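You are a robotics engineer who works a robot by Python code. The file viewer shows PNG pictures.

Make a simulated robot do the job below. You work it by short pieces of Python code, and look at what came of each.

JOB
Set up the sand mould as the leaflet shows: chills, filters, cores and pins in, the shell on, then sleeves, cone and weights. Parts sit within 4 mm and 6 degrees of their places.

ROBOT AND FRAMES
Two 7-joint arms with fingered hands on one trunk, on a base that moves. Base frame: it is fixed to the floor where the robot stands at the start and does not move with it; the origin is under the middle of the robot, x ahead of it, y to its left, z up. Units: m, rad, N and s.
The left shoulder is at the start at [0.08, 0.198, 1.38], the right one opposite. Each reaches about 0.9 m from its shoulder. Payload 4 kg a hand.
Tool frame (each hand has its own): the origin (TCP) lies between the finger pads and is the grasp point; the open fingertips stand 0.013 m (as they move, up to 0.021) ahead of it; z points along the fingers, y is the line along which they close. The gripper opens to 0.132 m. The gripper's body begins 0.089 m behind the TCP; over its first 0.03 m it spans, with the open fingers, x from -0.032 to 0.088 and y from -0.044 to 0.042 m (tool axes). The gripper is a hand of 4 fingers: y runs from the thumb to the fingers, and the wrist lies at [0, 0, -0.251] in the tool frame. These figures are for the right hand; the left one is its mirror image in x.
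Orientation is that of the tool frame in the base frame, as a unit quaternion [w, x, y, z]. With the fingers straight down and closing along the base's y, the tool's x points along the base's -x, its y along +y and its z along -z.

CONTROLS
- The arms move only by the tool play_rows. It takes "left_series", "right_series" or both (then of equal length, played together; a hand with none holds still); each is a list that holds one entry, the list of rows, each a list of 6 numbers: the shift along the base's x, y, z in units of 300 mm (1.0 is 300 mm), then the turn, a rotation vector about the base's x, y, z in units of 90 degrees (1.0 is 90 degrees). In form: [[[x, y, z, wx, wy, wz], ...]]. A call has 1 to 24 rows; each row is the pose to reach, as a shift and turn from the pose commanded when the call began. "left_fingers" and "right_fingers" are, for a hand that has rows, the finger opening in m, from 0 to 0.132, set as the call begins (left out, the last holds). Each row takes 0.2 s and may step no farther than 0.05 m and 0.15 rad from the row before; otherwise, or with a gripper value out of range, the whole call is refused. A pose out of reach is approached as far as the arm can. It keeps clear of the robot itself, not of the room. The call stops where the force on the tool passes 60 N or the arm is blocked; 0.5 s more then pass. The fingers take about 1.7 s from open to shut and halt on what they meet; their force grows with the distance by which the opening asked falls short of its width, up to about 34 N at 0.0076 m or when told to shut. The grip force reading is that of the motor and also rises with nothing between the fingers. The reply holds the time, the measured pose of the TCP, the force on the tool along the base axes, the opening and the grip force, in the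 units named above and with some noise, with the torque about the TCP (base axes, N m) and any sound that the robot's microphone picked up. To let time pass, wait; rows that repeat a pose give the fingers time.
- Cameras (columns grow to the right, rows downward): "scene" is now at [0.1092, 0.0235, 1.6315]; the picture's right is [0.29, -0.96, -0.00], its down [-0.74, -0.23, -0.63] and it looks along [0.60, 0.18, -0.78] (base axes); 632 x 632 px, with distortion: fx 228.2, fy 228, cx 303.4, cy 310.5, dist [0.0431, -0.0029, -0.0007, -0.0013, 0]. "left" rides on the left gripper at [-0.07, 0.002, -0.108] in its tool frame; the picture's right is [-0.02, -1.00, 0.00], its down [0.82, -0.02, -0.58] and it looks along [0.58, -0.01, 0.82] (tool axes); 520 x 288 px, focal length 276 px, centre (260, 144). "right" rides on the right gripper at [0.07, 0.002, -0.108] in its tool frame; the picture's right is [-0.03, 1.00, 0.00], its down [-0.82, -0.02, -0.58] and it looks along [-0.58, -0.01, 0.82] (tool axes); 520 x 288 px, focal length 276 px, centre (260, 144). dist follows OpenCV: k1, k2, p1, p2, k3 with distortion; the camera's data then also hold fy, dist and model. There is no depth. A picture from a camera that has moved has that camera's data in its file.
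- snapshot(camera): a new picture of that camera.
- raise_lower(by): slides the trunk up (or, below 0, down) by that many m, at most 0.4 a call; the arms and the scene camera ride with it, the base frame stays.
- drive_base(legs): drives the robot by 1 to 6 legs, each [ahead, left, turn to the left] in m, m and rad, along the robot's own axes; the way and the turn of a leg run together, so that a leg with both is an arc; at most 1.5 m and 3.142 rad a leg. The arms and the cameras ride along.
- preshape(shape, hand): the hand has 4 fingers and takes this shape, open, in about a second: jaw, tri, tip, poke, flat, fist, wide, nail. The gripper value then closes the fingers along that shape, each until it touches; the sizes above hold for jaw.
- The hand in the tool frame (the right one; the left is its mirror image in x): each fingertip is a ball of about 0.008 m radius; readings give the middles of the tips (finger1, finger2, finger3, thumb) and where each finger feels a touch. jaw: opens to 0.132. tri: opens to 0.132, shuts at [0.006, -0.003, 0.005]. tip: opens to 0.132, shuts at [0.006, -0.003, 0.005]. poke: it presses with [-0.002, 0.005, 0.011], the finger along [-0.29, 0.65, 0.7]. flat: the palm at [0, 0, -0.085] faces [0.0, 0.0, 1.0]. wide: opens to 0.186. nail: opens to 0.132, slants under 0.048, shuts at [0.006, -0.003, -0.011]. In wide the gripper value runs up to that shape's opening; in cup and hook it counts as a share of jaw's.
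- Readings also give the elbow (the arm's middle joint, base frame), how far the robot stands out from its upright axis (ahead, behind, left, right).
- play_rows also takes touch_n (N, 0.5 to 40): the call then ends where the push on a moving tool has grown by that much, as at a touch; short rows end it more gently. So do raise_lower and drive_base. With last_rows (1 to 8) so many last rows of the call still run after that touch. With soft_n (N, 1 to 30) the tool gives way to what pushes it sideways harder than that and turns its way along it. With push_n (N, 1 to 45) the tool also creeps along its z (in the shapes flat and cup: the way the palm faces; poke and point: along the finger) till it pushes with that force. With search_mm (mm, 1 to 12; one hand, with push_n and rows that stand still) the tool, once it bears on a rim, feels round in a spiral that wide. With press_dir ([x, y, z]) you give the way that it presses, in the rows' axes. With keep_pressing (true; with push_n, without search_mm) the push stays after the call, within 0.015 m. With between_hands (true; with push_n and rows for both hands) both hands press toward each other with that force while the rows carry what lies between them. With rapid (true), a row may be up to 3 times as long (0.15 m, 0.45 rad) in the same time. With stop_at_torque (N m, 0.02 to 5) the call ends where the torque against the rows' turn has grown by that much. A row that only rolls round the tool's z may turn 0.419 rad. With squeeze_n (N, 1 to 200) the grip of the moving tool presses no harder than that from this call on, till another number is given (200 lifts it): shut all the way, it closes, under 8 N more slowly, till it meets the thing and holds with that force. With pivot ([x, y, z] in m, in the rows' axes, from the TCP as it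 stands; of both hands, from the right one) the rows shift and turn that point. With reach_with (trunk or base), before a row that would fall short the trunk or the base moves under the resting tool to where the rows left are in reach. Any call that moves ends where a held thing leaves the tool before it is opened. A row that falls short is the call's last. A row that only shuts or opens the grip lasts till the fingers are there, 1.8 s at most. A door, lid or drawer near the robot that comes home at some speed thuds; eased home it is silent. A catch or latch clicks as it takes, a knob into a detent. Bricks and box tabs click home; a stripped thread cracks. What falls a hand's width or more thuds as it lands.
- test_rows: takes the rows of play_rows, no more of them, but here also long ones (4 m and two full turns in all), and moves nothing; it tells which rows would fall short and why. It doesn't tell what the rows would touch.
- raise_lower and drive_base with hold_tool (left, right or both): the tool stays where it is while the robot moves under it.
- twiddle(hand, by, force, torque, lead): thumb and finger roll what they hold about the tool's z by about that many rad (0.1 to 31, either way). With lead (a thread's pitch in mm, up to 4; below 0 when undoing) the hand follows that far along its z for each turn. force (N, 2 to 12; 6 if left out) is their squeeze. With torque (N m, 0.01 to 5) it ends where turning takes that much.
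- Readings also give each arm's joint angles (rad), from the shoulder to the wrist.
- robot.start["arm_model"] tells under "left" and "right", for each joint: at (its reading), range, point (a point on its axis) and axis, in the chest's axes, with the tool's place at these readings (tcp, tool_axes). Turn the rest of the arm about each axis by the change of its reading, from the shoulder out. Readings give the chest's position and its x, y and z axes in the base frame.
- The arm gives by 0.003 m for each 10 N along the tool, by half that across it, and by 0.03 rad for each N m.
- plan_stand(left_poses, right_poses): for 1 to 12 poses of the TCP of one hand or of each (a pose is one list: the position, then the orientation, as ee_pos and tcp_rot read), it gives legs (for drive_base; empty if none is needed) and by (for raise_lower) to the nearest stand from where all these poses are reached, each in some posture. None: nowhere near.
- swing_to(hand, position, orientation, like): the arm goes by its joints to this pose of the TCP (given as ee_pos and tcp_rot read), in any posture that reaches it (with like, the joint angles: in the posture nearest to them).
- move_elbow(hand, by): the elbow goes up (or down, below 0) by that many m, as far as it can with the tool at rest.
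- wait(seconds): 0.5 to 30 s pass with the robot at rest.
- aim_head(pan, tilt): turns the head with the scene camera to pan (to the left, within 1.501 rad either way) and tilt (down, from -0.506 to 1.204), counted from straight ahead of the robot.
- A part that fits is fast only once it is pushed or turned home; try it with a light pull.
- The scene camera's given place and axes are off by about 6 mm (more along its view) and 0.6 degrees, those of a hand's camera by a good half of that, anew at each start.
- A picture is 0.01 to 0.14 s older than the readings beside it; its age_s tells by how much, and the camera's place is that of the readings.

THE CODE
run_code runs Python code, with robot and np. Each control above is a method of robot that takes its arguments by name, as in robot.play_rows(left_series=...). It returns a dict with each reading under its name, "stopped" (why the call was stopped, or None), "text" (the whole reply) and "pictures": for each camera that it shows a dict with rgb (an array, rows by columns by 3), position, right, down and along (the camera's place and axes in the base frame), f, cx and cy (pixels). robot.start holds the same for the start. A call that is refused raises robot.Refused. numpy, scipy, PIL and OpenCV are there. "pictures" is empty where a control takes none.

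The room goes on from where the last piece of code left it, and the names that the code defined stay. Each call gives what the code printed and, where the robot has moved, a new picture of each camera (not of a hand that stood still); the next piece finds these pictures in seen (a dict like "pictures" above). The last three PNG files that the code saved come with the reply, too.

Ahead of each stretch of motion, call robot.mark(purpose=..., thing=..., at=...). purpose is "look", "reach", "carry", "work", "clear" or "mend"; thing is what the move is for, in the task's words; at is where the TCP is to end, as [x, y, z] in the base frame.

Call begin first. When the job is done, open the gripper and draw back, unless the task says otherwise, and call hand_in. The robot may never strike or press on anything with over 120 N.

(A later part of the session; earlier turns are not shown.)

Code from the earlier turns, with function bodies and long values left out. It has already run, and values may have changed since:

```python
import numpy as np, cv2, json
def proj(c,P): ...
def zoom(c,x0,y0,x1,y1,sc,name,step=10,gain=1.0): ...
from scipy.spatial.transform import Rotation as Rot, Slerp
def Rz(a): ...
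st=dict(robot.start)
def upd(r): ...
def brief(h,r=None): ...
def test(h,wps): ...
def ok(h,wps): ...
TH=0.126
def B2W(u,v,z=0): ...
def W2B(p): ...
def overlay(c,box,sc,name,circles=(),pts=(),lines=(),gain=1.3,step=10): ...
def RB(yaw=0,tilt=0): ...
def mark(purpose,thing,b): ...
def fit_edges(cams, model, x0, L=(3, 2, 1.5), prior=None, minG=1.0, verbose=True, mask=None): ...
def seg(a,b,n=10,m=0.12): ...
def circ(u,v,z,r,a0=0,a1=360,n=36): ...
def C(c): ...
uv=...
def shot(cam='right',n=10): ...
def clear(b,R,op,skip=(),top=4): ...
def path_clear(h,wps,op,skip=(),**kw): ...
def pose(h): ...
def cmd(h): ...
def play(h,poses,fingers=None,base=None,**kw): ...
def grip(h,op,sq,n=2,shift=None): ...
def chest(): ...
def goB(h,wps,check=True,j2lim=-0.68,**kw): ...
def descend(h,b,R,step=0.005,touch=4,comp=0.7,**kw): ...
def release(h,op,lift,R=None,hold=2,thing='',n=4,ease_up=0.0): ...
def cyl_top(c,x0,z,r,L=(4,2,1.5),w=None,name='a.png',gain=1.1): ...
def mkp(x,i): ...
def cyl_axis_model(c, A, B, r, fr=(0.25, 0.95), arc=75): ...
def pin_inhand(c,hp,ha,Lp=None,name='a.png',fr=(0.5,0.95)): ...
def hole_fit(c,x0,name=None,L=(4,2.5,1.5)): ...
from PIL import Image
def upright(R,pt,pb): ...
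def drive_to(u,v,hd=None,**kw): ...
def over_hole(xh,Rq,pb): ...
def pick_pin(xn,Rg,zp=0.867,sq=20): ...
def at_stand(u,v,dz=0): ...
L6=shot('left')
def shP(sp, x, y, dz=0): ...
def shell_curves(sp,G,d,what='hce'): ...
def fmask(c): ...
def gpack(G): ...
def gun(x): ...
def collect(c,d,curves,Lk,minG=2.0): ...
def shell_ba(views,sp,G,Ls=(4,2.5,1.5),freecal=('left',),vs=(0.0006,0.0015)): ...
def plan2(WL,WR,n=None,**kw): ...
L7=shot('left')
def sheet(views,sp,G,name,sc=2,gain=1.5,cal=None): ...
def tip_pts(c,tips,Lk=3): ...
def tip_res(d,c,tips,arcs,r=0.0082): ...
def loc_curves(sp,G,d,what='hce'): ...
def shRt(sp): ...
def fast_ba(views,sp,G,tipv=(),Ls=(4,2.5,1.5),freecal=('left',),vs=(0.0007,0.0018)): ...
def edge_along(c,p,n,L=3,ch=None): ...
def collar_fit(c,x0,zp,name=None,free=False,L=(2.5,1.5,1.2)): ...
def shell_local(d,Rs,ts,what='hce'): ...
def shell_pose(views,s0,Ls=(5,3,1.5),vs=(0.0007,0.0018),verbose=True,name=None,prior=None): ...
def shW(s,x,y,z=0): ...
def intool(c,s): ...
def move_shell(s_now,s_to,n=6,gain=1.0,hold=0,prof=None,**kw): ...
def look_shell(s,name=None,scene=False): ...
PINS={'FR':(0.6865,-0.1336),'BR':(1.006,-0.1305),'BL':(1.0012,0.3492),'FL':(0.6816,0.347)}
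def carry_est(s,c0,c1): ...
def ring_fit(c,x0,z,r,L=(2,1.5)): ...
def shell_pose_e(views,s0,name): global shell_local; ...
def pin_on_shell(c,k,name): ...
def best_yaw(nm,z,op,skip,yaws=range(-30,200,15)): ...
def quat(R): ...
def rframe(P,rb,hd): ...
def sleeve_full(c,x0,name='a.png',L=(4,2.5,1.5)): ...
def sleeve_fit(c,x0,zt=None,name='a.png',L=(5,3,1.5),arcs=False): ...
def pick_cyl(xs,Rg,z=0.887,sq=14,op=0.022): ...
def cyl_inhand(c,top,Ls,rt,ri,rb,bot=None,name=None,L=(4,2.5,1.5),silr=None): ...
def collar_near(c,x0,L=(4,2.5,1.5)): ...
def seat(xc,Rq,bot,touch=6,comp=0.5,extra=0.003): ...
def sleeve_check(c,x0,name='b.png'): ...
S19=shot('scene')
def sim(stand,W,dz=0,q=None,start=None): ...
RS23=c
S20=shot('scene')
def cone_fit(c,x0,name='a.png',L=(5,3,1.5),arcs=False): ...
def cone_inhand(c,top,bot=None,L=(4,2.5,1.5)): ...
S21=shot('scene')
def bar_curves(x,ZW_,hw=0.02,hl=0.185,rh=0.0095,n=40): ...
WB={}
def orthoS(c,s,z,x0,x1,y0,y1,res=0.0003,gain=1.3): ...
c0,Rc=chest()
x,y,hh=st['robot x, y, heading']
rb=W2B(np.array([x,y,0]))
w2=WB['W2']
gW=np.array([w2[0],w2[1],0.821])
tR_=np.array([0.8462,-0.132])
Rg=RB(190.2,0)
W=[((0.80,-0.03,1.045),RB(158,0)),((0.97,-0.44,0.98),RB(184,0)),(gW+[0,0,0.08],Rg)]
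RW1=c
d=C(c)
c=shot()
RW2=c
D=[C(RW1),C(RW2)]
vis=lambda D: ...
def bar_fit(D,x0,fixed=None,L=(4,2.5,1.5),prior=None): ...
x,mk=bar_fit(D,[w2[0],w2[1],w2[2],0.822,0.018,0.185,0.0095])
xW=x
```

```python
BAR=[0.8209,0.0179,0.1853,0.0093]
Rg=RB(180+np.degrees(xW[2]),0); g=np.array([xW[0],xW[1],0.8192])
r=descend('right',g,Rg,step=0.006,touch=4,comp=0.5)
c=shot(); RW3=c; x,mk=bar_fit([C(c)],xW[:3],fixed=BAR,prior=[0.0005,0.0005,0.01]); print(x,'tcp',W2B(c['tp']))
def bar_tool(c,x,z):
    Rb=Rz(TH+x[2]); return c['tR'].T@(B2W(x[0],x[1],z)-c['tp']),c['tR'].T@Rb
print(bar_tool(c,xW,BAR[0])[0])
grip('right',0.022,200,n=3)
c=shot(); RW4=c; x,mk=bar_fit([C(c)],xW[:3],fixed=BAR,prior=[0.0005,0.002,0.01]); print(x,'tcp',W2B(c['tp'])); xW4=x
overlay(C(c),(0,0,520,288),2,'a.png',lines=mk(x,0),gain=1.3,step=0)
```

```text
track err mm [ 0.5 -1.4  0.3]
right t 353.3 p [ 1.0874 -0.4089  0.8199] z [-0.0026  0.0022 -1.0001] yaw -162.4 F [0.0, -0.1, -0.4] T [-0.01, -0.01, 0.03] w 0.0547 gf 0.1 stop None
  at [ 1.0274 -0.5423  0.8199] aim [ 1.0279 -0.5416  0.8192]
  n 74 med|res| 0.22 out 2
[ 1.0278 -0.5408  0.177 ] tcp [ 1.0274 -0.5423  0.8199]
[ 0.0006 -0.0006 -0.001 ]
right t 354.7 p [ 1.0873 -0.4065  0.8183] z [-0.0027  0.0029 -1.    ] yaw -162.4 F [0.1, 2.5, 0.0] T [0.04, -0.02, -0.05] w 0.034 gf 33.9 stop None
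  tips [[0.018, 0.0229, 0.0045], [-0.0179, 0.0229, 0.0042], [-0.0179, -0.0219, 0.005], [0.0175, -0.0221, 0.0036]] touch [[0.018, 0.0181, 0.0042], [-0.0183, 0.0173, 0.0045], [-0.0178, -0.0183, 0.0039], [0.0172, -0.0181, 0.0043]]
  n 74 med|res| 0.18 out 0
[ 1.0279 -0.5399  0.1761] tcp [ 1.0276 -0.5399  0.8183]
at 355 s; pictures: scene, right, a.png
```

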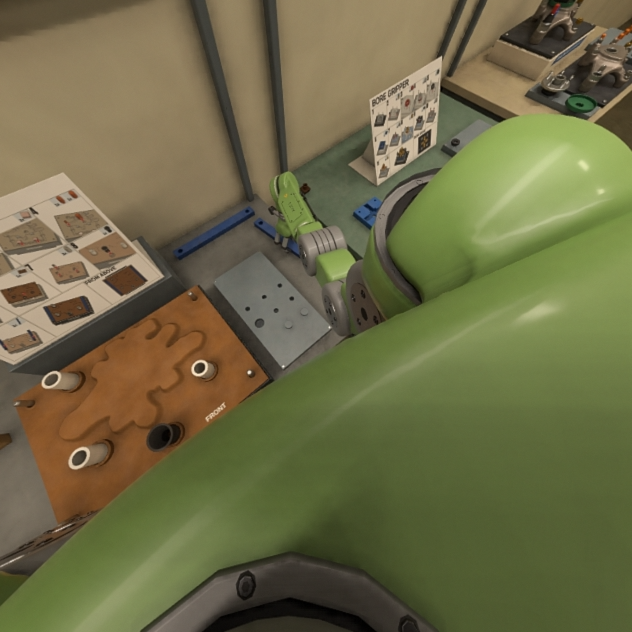

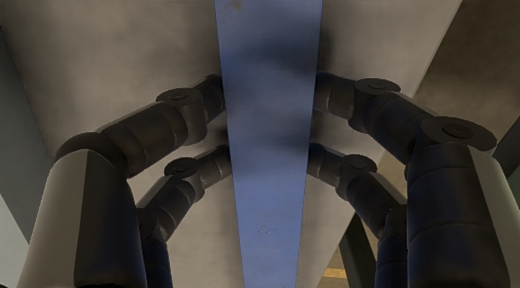

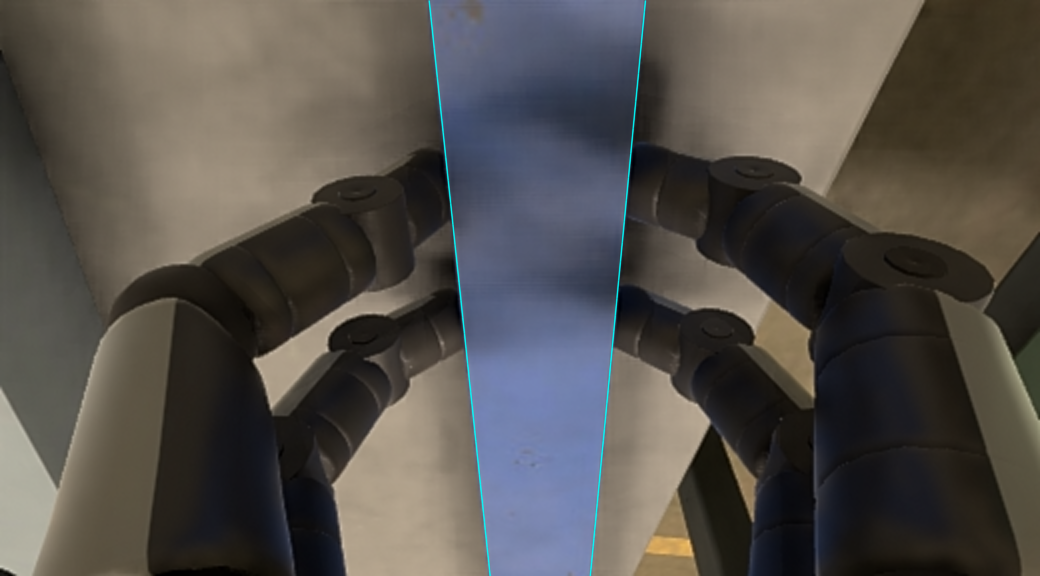

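```python
mark('carry','first weight onto the right pins',(*tR_,0.912))
b=W2B(cmd('right')[0])
goB('right',[(b+[0,0,0.03],Rg),(b+[-0.03,0.01,0.075],Rg)],vmax=0.014,rad=0.02)
c=shot(); RW5=c; S22=shot('scene')
tb0,Rb0=bar_tool(RW4,xW4,BAR[0]); print(tb0,Rot.from_matrix(Rb0).as_rotvec())
def bar_local(n=70):
    hw,hl,rh=BAR[1:]; a=np.radians(np.linspace(0,345,24)); P=lambda x,y:np.array([x,y,0.])
    return [np.stack([s*0.16+rh*np.cos(a),rh*np.sin(a),0*a],1) for s in (1,-1)]+[seg(P(-hl,hw),P(hl,hw),n,0.04),seg(P(-hl,-hw),P(hl,-hw),n,0.04),seg(P(hl,-hw),P(hl,hw),8,0.2),seg(P(-hl,-hw),P(-hl,hw),8,0.2)]
def bar_inhand(c,tb,Rb,prior=(0.0005,0.002,0.002,0.02,0.02,0.02),name=None):
    d=C(c); Lc=bar_local()
    def T(x): return tb+x[:3],Rb@Rot.from_rotvec(x[3:]).as_matrix()
    def W(x,a): t,R=T(x); return (a@R.T+t)@c['tR'].T+c['tp']
    keep=[((W(np.zeros(6),a)-d['position'])@np.array(d['along']))>0.06 for a in Lc]
    mk=lambda x,i:[W(x,a[k]) for a,k in zip(Lc,keep) if k.sum()>2]
    x=fit_edges([d],mk,np.zeros(6),L=(5,3,1.5),prior=list(prior)); print('  bar shift mm/mrad',np.round(x*1000,1))
    if name: overlay(d,(0,0,520,288),2,name,lines=mk(x,0),gain=1.3,step=0)
    return T(x)
bar_inhand(RW4,tb0,Rb0); tb,Rb=bar_inhand(c,tb0,Rb0,name='a.png')
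def holesW(c,tb,Rb): return [W2B(c['tp']+c['tR']@(tb+Rb@np.array([s*0.16,0,0]))) for s in (1,-1)]
print(holesW(c,tb,Rb))
def track(c0,c1,uv,hw=12):
    g=lambda c:(lambda a:a-cv2.GaussianBlur(a,(0,0),3))(c['f32'].astype(np.float32).mean(2))
    A=cv2.resize(g(c0)[uv[1]-hw:uv[1]+hw,uv[0]-hw:uv[0]+hw],None,fx=5,fy=5,interpolation=cv2.INTER_CUBIC); B=cv2.resize(g(c1)[uv[1]-hw-8:uv[1]+hw+8,uv[0]-hw-8:uv[0]+hw+8],None,fx=5,fy=5,interpolation=cv2.INTER_CUBIC)
    m=cv2.matchTemplate(B,A,cv2.TM_CCOEFF_NORMED); i=np.unravel_index(m.argmax(),m.shape); return (i[1]/5-8,i[0]/5-8),round(float(m.max()),2)
print(track(RW4,RW5,(265,229)))
```

```text
pred j2min 0.14 j3 0.64..1.03 j4min 0.40 |j5|max 2.60 |j6|max 2.04 j7 -2.80..-2.65 end [ 0.36  0.14  1.03  0.5   2.46  2.04 -2.8 ]
right t 356.8 p [ 1.0577 -0.4029  0.8936] z [-0.0005 -0.0004 -1.    ] yaw -162.4 F [0.4, 0.2, -19.2] T [-0.01, 0.03, 0.02] w 0.0339 gf 34.0 stop None
  bench [ 0.9987 -0.5327  0.8936] aim [ 0.9978 -0.5309  0.894 ] q [0.361, 0.119, 1.042, 0.513, 2.447, 2.058, -2.805]
[ 0.0002  0.0001 -0.0026] [ 3.1381  0.0078 -0.0027]
  n 74 med|res| 0.15 out 0
  bar shift mm/mrad [-0.   0.  -0.3 -0.  -5.6 -0.1]
  n 72 med|res| 0.16 out 1
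  bar shift mm/mrad [ 0.   0.2 -0.8 -0.2  9.1  2.8]
[array([ 1.1563, -0.5043,  0.8957]), array([ 0.8415, -0.5614,  0.8983])]
((np.float64(0.8000000000000007), np.float64(-0.40000000000000036)), 0.95)
at 357 s; pictures: scene, right, a.png
```

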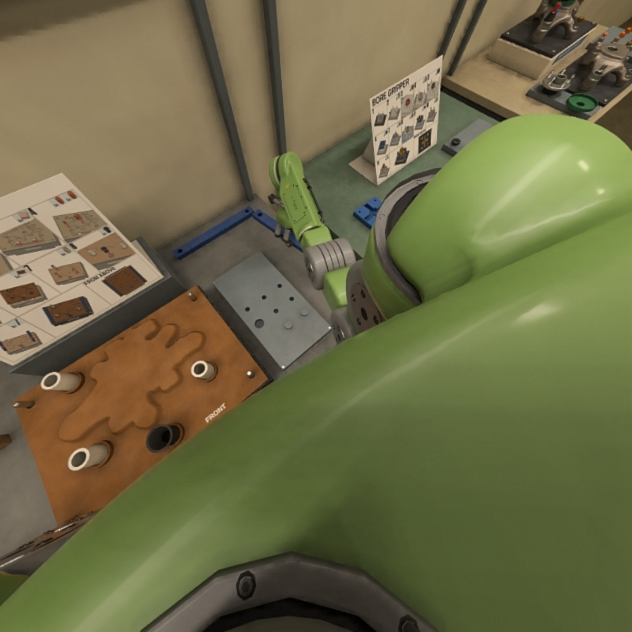

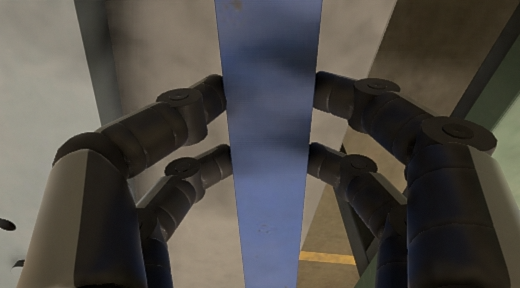

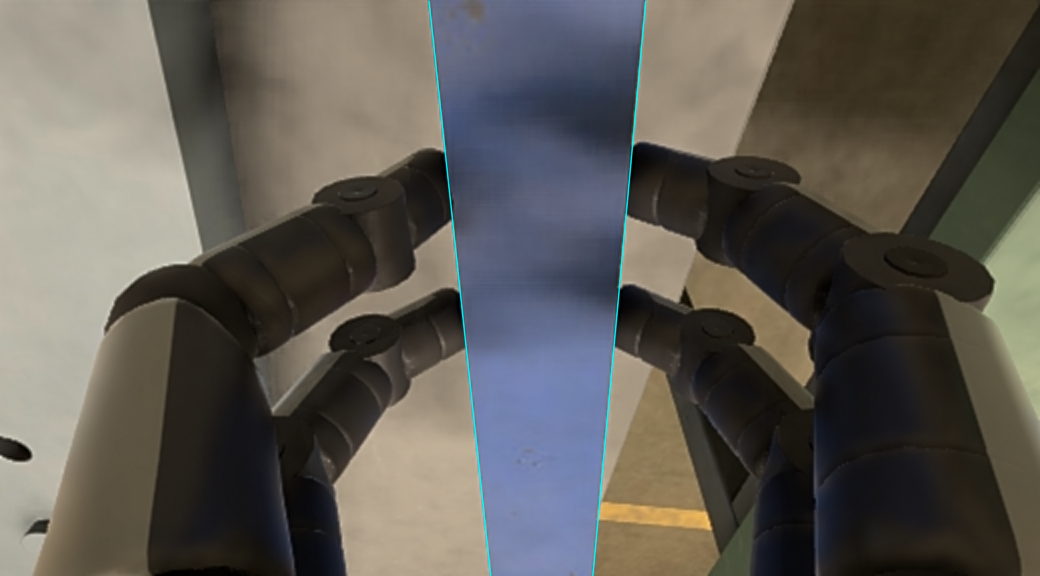

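```python
def pin_top(c,x0,z=0.931): return fit_edges([C(c)],lambda x,i:[circ(x[0],x[1],z,0.0049,n=24)],x0,L=(4,2,1.5),verbose=False)
tBR=pin_top(RS23,PINS['BR']); print('BR top',tBR,'scene',[np.round(pin_top(s,PINS['BR']),4) for s in (S19,S21,S22)],'FR scene',[np.round(pin_top(s,PINS['FR']),4) for s in (S19,S20,S22)])
tb=tb0+[0,0.0002,0]; Rb=Rb0@Rot.from_rotvec([0,0,0.0028]).as_matrix()
def bar_target(A,B,ztop,tb,Rb,flip=False):
    A=np.array(A);B=np.array(B); m=(A+B)/2; ya=np.arctan2(*(B-A)[::-1])+(np.pi if flip else 0)
    R=Rz(TH+ya)@Rb.T; return W2B(B2W(m[0],m[1],ztop)-R@tb),R
tA=np.array([0.6858,-0.1334]); tB=(tBR+PINS['BR'])/2
g,Rq=bar_target(tA,tB,0.931+0.009+0.02,tb,Rb); print(g,Rq[:,2])
W=[((0.90,-0.42,0.97),RB(183,0)),(g+[0,-0.06,0.02],Rq),(g+[0,0,0.014],Rq),(g,Rq)]
goB('right',W,vmax=0.026,rad=0.04)
c=shot(); RW6=c; print(track(RW4,c,(265,229))); t_,R_=bar_inhand(c,tb,Rb,prior=(0.0005,0.002,0.0005,0.005,0.003,0.02),name='a.png'); print(holesW(c,t_,R_),tA,tB)
S23=shot('scene'); Hs=holesW(c,t_,R_)
uv=proj(C(S23),B2W(0.846,-0.132,0.94))[0]; overlay(C(S23),(uv[0]-70,uv[1]-70,uv[0]+70,uv[1]+70),7,'b.png',lines=[circ(*h,0.0093) for h in Hs],gain=1.5)
```

```text
BR top [ 1.0051 -0.1294] scene [array([ 1.0012, -0.1284]), array([ 1.0034, -0.13  ]), array([ 1.0026, -0.1305])] FR scene [array([ 0.6876, -0.1439]), array([ 0.6851, -0.1334]), array([ 0.6852, -0.1335])]
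[ 0.8455 -0.1314  0.9574] [-0.0022  0.0033 -1.    ]
  pred j2min -0.71 j3 1.10..1.63 j4min 0.54 |j5|max 2.43 |j6|max 2.58 j7 -2.80..-1.97 end [-0.62 -0.43  1.39  0.99  2.14  2.53 -1.97]
Traceback (most recent call last):
  File "code194", line 10, in <module>
    goB('right',W,vmax=0.026,rad=0.04)
    ~~~^^^^^^^^^^^^^^^^^^^^^^^^^^^^^^^
  File "code58", line 9, in goB
    if Q[:,1].min()<j2lim: raise Exception('j2 too low')
                           ^^^^^^^^^^^^^^^^^^^^^^^^^^^^^
Exception: j2 too low
at 357 s; pictures: scene
```

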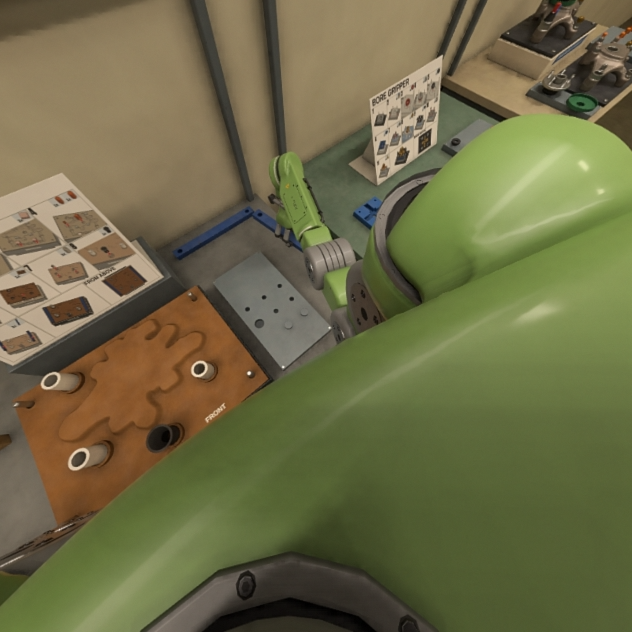

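```python
W=[((0.955,-0.42,0.955),RB(184,0)),((0.915,-0.25,0.975),Rq),(g+[0.004,-0.008,0.016],Rq),(g,Rq)]
goB('right',W,vmax=0.026,rad=0.04)
c=shot(); RW6=c; print(track(RW4,c,(265,229))); t_,R_=bar_inhand(c,tb,Rb,prior=(0.0005,0.002,0.0005,0.005,0.003,0.02),name='a.png'); print(holesW(c,t_,R_),tA,tB)
S23=shot('scene'); Hs=holesW(c,t_,R_)
uv=proj(C(S23),B2W(0.846,-0.132,0.94))[0]; overlay(C(S23),(uv[0]-70,uv[1]-70,uv[0]+70,uv[1]+70),7,'b.png',lines=[circ(*h,0.0093) for h in Hs],gain=1.5)
```

```text
pred j2min -0.47 j3 1.08..1.51 j4min 0.53 |j5|max 2.43 |j6|max 2.56 j7 -2.79..-1.96 end [-0.62 -0.44  1.4   0.98  2.14  2.52 -1.96]
right t 361.8 p [ 0.8556 -0.0252  0.9568] z [-0.0017 -0.0007 -1.0001] yaw -171.7 F [0.1, 0.1, -19.8] T [0.01, 0.02, 0.01] w 0.0339 gf 33.2 stop None
  bench [ 0.8457 -0.1326  0.9568] aim [ 0.8455 -0.1314  0.9574] q [-0.618, -0.44, 1.388, 0.991, 2.143, 2.519, -1.967]
((np.float64(0.8000000000000007), np.float64(-1.7999999999999998)), 0.95)
  n 72 med|res| 0.19 out 3
  bar shift mm/mrad [-0.   0.   0.3  0.  13.3 -0.1]
[array([ 1.0059, -0.1303,  0.9569]), array([ 0.6859, -0.1355,  0.9612])] [ 0.6858 -0.1334] [ 1.0056 -0.1299]
at 362 s; pictures: scene, right, a.png, b.png
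```

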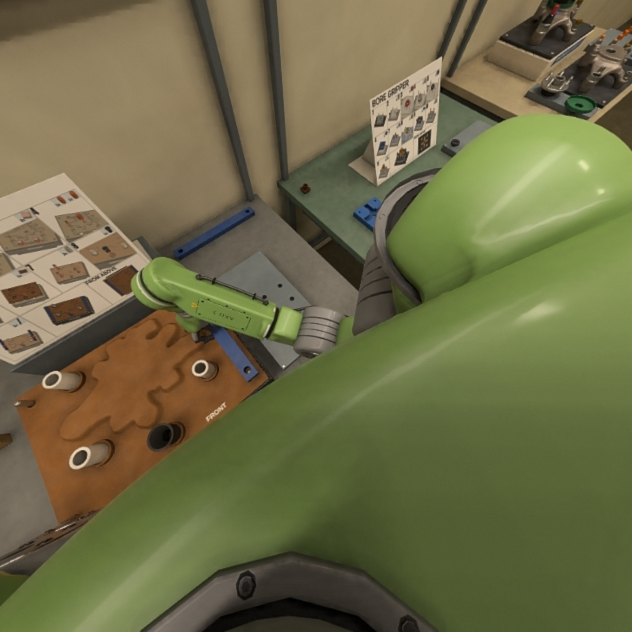

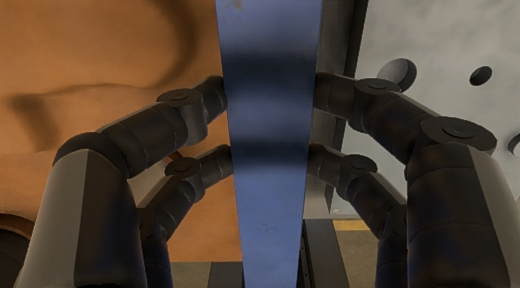

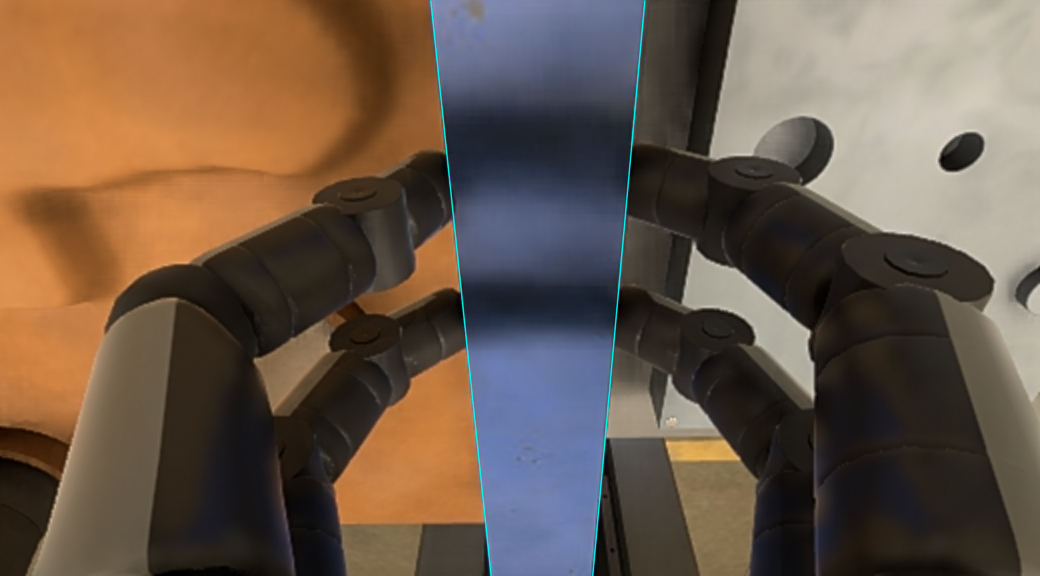

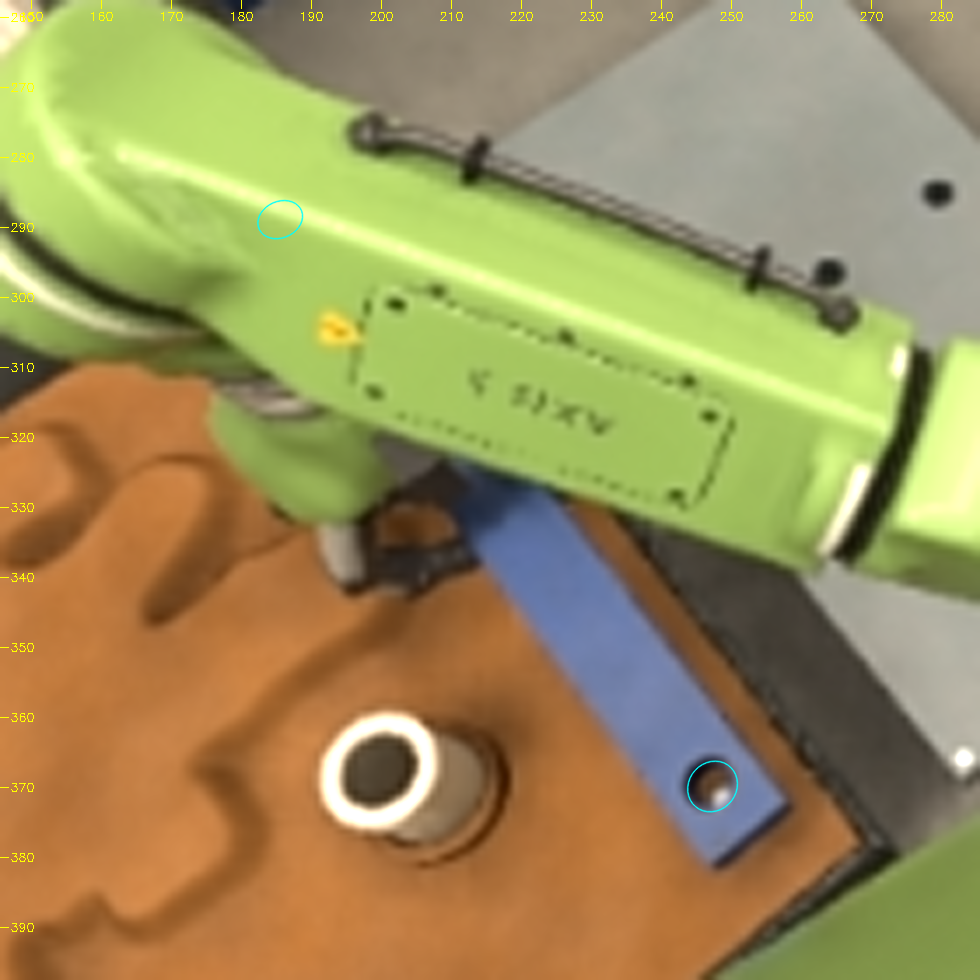

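```python
g1=g+[0,0.0002,-0.021]; Rq1=Rz(-0.002)@Rq
r=descend('right',g1,Rq1,step=0.003,touch=4,comp=0.4)
c=shot(); print(track(RW4,c,(265,229))); t_,R_=bar_inhand(c,tb,Rb,prior=(0.0005,0.002,0.0005,0.005,0.003,0.02)); print(holesW(c,t_,R_))
S23=shot('scene'); Hs=holesW(c,t_,R_)
uv=proj(C(S23),B2W(0.72,-0.132,0.94))[0]; overlay(C(S23),(uv[0]-40,uv[1]-40,uv[0]+40,uv[1]+30),9,'b.png',lines=[circ(*h,0.0093) for h in Hs],gain=1.5)
```

```text
track err mm [ 0.1 -1.3 -0.9]
right t 363.9 p [ 0.8549 -0.0236  0.9362] z [ 0.0008  0.0054 -0.9999] yaw -172.2 F [-0.4, -1.1, -20.4] T [0.01, -0.01, 0.03] w 0.0339 gf 34.4 stop None
  at [ 0.8452 -0.1308  0.9362] aim [ 0.8455 -0.1312  0.9364]
((np.float64(0.5999999999999996), np.float64(-1.7999999999999998)), 0.96)
  n 74 med|res| 0.16 out 2
  bar shift mm/mrad [-0.   0.   0.7  0.   5.9 -0.6]
[array([ 1.0054, -0.1301,  0.9377]), array([ 0.6854, -0.1322,  0.9385])]
at 364 s; pictures: scene, right, b.png
```

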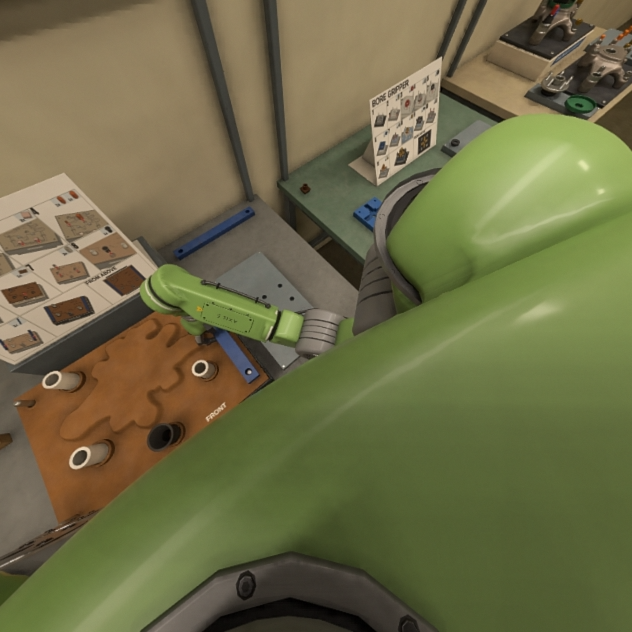

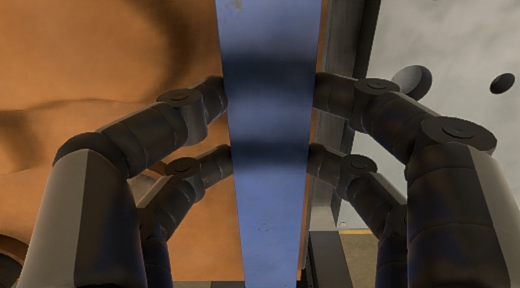

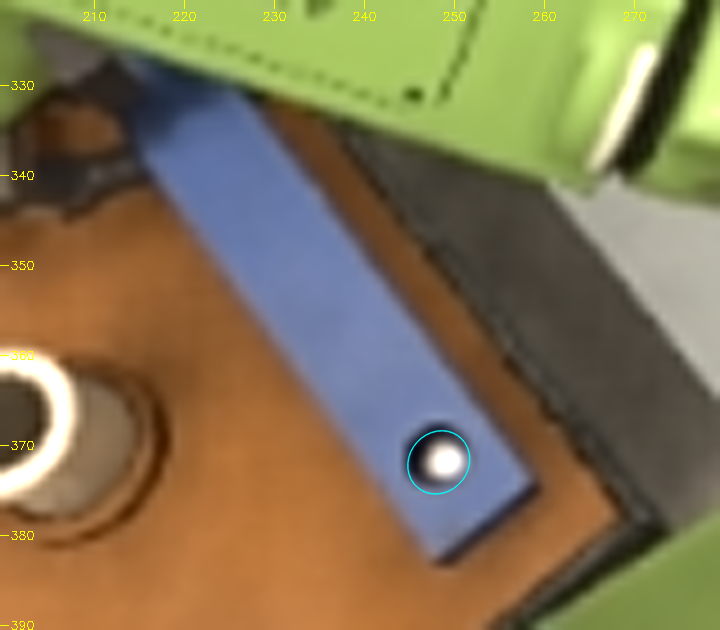

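```python
p0,R0=cmd('right'); zs=[0.932,0.928,0.924,0.920,0.917,0.915,0.9135,0.912,0.9105,0.909]
r=play('right',[(np.array([p0[0],p0[1],z]),R0) for z in zs],base=(p0,R0),touch_n=12); brief('right'); print(r.get('right_touch'))
c=shot(); print(track(RW4,c,(265,229))); t_,R_=bar_inhand(c,tb,Rb,prior=(0.0005,0.002,0.002,0.005,0.003,0.02),name='a.png'); print(holesW(c,t_,R_))
```

```text
right t 366.1 p [ 0.8553 -0.0239  0.9133] z [ 0.0018  0.006  -0.9999] yaw -172.4 F [-1.9, -0.3, -10.0] T [-0.1, 0.01, -0.01] w 0.0339 gf 34.4 stop None
[[0.018, 0.0184, 0.0041], [-0.0187, 0.018, 0.0045], [-0.0175, -0.0181, 0.0043], [0.0176, -0.0182, 0.0042]]
((np.float64(0.5999999999999996), np.float64(-1.4000000000000004)), 0.95)
  n 74 med|res| 0.14 out 1
  bar shift mm/mrad [-0.   0.   0.7  0.   6.  -0.7]
[array([ 1.0057, -0.1309,  0.915 ]), array([ 0.6857, -0.1322,  0.9155])]
at 366 s; pictures: scene, right, a.png
```

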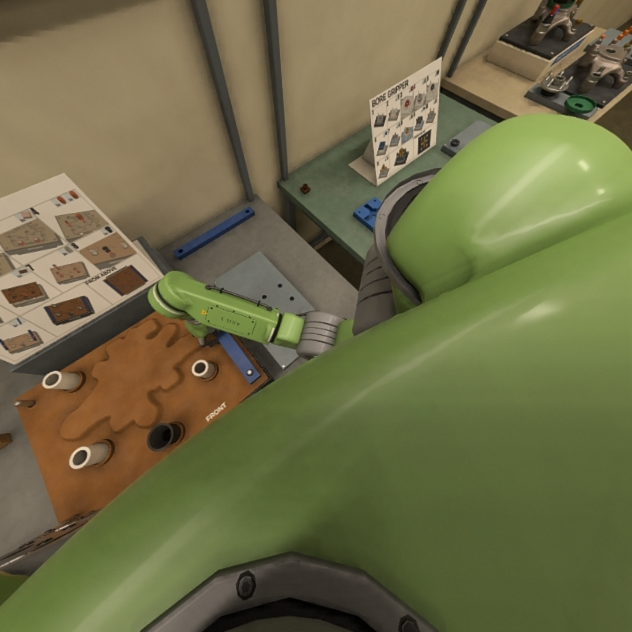

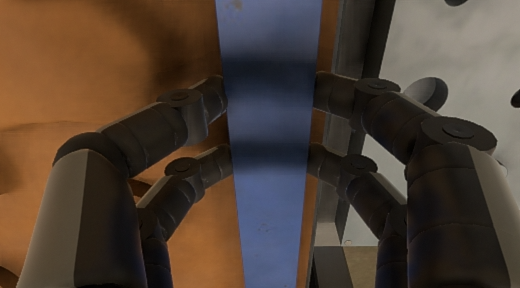

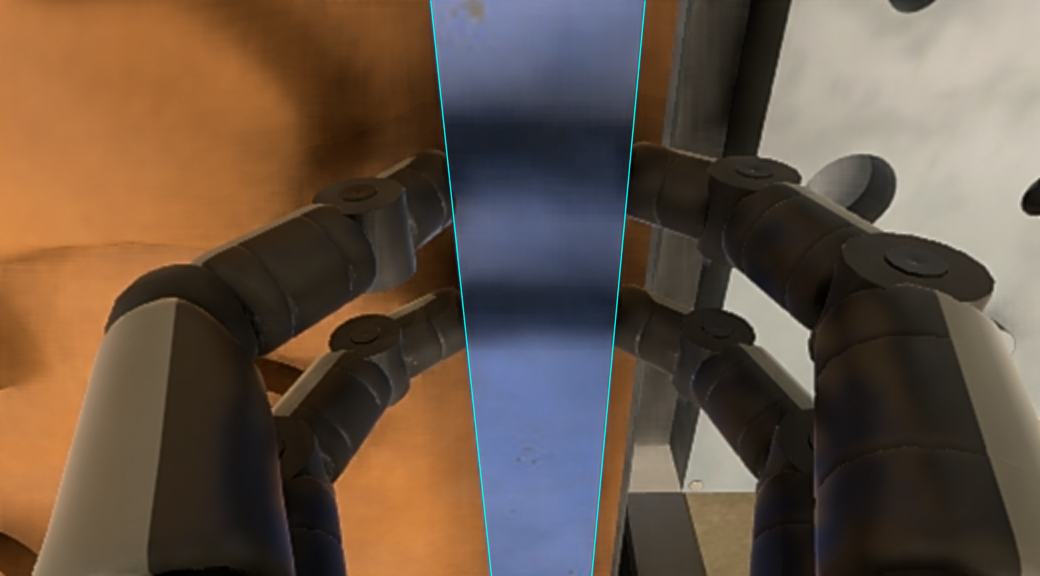

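```python
r=release('right',0.045,(0.015,-0.015,0.075),thing='first weight',hold=2,ease_up=0.002,n=5)
c=shot(); RW7=c; S24=shot('scene')
x,mk=bar_fit([C(c)],[0.8457,-0.1315,0.008],fixed=[0.9148]+BAR[1:],L=(4,2,1.5)); print('bar',x); overlay(C(c),(0,0,520,288),2,'a.png',lines=mk(x,0),gain=1.3,step=0)
w1=WB['W1']; gW1=np.array([1.2745,-0.345,0.8192])
for yaw in (90.6,):
    poses=[list(B2W(gW1[0],gW1[1],z))+quat(RB(yaw,0)) for z in (0.819,0.90)]
    print(robot.plan_stand(right_poses=[[float(a) for a in p] for p in poses])['text'][-200:])
c0,Rc=chest(); x,y,hh=st['robot x, y, heading']; rb=W2B(np.array([x,y,0])); p0,R0=pose('right'); print(rb,c0[2],st['left_elbow'],st['right_elbow'])
R1=RB(90.6,0)
for stand in ((0.62,-0.15),(0.635,-0.15),(0.65,-0.15)):
  for dz in (0,-0.04):
    print(stand,dz); q=sim(stand,[((1.15,-0.3,1.0+dz),RB(120,0)),(gW1+[0,0,0.08],R1),(gW1,R1)],dz=dz)
```

```text
right t 367.9 p [ 0.8719 -0.0359  0.9847] z [ 0.0038  0.0086 -0.9999] yaw -172.3 F [0.1, -0.5, -0.6] T [-0.02, -0.04, 0.0] w 0.0436 gf 0.1 stop None
  n 125 med|res| 0.10 out 4
bar [ 0.8471 -0.1306  0.0047]
legs: [[0.15, 0.0, 0.0], [0.0, 0.0, 0.262]]
by: -0.2
[ 0.4486 -0.1589  0.    ] 1.3542 [0.5536, 0.232, 1.1592] [0.6421, -0.2285, 1.1502]
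(0.62, -0.15) 0
    j2min -0.43 j3 0.02..1.48 j4min 0.48 |j5|max 2.65 |j6|max 2.67 j7 -2.05..-0.50 end [ 0.    0.87  0.02  0.48  2.65  1.63 -0.5 ]
(0.62, -0.15) -0.04
    j2min -0.43 j3 0.18..1.48 j4min 0.61 |j5|max 2.55 |j6|max 2.67 j7 -2.05..-0.60 end [ 0.    0.74  0.18  0.61  2.55  1.86 -0.6 ]
(0.635, -0.15) 0
    j2min -0.43 j3 0.14..1.48 j4min 0.60 |j5|max 2.61 |j6|max 2.69 j7 -2.05..-0.55 end [ 0.    0.71  0.14  0.6   2.61  1.74 -0.55]
(0.635, -0.15) -0.04
    j2min -0.43 j3 0.26..1.48 j4min 0.70 |j5|max 2.51 |j6|max 2.69 j7 -2.05..-0.64 end [ 0.    0.63  0.26  0.7   2.51  1.94 -0.64]
(0.65, -0.15) 0
    j2min -0.43 j3 0.23..1.48 j4min 0.69 |j5|max 2.57 |j6|max 2.71 j7 -2.05..-0.58 end [ 0.    0.59  0.23  0.69  2.57  1.82 -0.58]
(0.65, -0.15) -0.04
    j2min -0.43 j3 0.33..1.48 j4min 0.77 |j5|max 2.48 |j6|max 2.71 j7 -2.05..-0.67 end [ 0.    0.53  0.33  0.77  2.48  2.   -0.67]
at 368 s; pictures: scene, right, a.png
```

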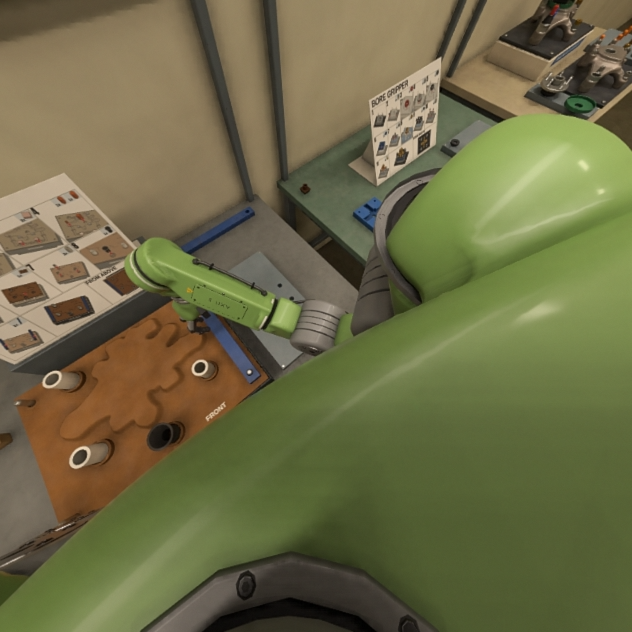

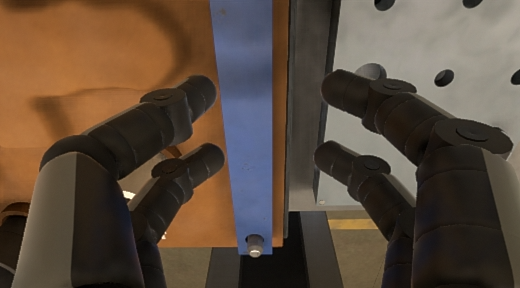

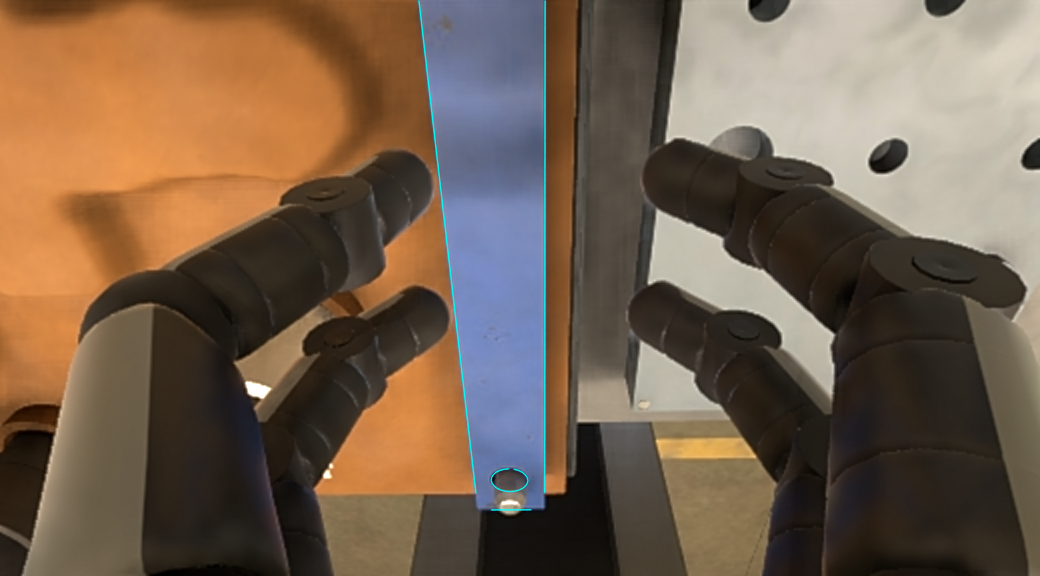

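```python
def ps_(b,yaw=90,tilt=0):
    o=robot.plan_stand(right_poses=[[float(a) for a in list(B2W(*b))+quat(RB(yaw,tilt))]])
    if not o or o.get('legs') is None: return None
    x,y,h=rb[0],rb[1],0
    for a,l,t in o['legs']:
        v=Rz(h+t/2)@np.array([a,l,0])*np.sinc(t/2/np.pi); x+=v[0]; y+=v[1]; h+=t
    return np.round([x,y,np.degrees(h),c0[2]+o['by']],3)
for b in ((1.2,-0.1,0.2),(1.2,-0.1,0.5),(1.0,-0.1,0.3),(1.35,-0.35,0.82),(1.45,-0.35,0.82),(1.6,-0.35,0.82),(1.275,-0.35,0.82),(1.275,0.6,0.82),(2.5,0,0.9)):
    try: print(b,ps_(b))
    except Exception as e: print(b,'err',str(e)[:200])
# hand under the chest, fingers pointing left and a little back
def Rdir(z,xhint):
    z=np.array(z,float); z/=np.linalg.norm(z); x=np.array(xhint,float); x-=z*(x@z); x/=np.linalg.norm(x); return Rz(TH)@np.stack([x,np.cross(z,x),z],1)
for z in (0.85,0.95,1.0,1.05,1.1,1.15,1.2):
    print(z,test('right',[(B2W(rb[0]+0.02,rb[1],z),Rdir((-0.3,0.8,-0.5),(1,0,0)))])[:330].replace('\n',' | '))
```

```text
(1.2, -0.1, 0.2) None
(1.2, -0.1, 0.5) [ 0.599 -0.009 15.011  0.954]
(1.0, -0.1, 0.3) [ 0.449 -0.159 15.011  0.754]
(1.35, -0.35, 0.82) None
(1.45, -0.35, 0.82) None
(1.6, -0.35, 0.82) None
(1.275, -0.35, 0.82) [ 0.599 -0.159 15.011  1.154]
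(1.275, 0.6, 0.82) None
(2.5, 0, 0.9) None
0.85 right hand would fall short: row 1 (row 1: joint 5 at its end (1 is at the shoulder); short by 0.19 m and 0.489 rad; no clear posture reaches the last pose from here; it does with the base 0.0 m ahead and 0.1 to the left; it does with the tool turned by [0.175, -0.035, -0.192] rad about the base axes; with reach_with the robot l
0.95 right hand would fall short: row 1 (row 1: joint 4, 5 at its end (1 is at the shoulder); short by 0.145 m and 0.384 rad; no clear posture reaches the last pose from here; it does with the base -0.1 m ahead and 0.0 to the left; it does with the tool turned by [0.244, 0.105, -0.035] rad about the base axes; with reach_with the rob
1.0 right hand would fall short: row 1 (row 1: joint 4, 5 at its end (1 is at the shoulder); short by 0.129 m and 0.349 rad; the last pose is in reach with the trunk moved by -0.75 m; with reach_with the robot looks for a place from which the rows are in reach) | right fingertips at the last pose, as now bent (base frame): [[0.501, -0
1.05 right hand would fall short: row 1 (row 1: joint 4, 5 at its end (1 is at the shoulder); short by 0.113 m and 0.297 rad; the last pose is in reach with the trunk moved by -0.7 m; with reach_with the robot looks for a place from which the rows are in reach) | right fingertips at the last pose, as now bent (base frame): [[0.501, -0.
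1.1 right hand would fall short: row 1 (row 1: joint 4, 5 at its end (1 is at the shoulder); short by 0.1 m and 0.244 rad; the last pose is in reach with the trunk moved by -0.65 m; with reach_with the robot looks for a place from which the rows are in reach) | right fingertips at the last pose, as now bent (base frame): [[0.501, -0.1
1.15 right hand would fall short: row 1 (row 1: joint 2, 6 at its end (1 is at the shoulder); short by 0.178 m and 0.436 rad; the last pose is in reach with the trunk moved by -0.6 m; with reach_with the robot looks for a place from which the rows are in reach) | right fingertips at the last pose, as now bent (base frame): [[0.501, -0.
1.2 right hand would fall short: row 1 (row 1: joint 2, 3, 6 at its end (1 is at the shoulder); short by 0.267 m and 0.611 rad; the last pose is in reach with the trunk moved by -0.55 m; with reach_with the robot looks for a place from which the rows are in reach) | right fingertips at the last pose, as now bent (base frame): [[0.501,
at 368 s; pictures: scene
```

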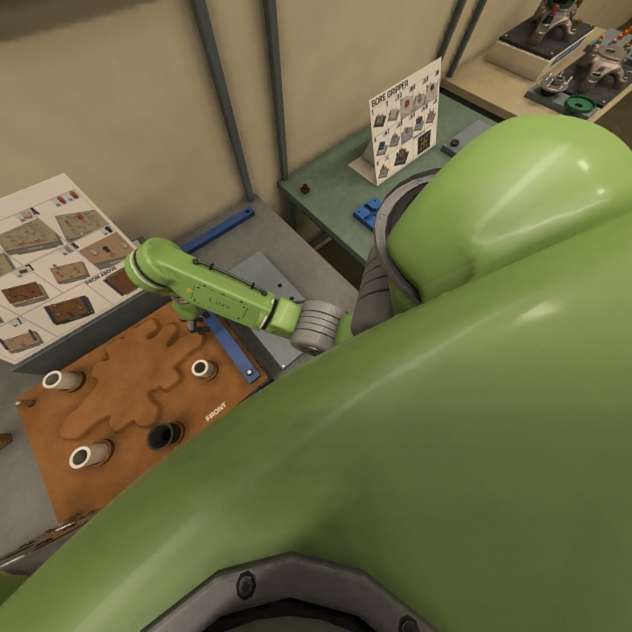

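```python
Image.fromarray(np.vstack([zoom(L6,130,60,390,288,4,'tmp.bmp',step=20,gain=2.2)])).save('a.png')
Image.fromarray(np.vstack([zoom(L7,130,130,390,288,4,'tmp.bmp',step=20,gain=2.2)])).save('b.png')
zoom(S24,200,130,320,260,8,'c.png',gain=1.6)
```

```text
at 368 s; pictures: a.png, b.png, c.png
```

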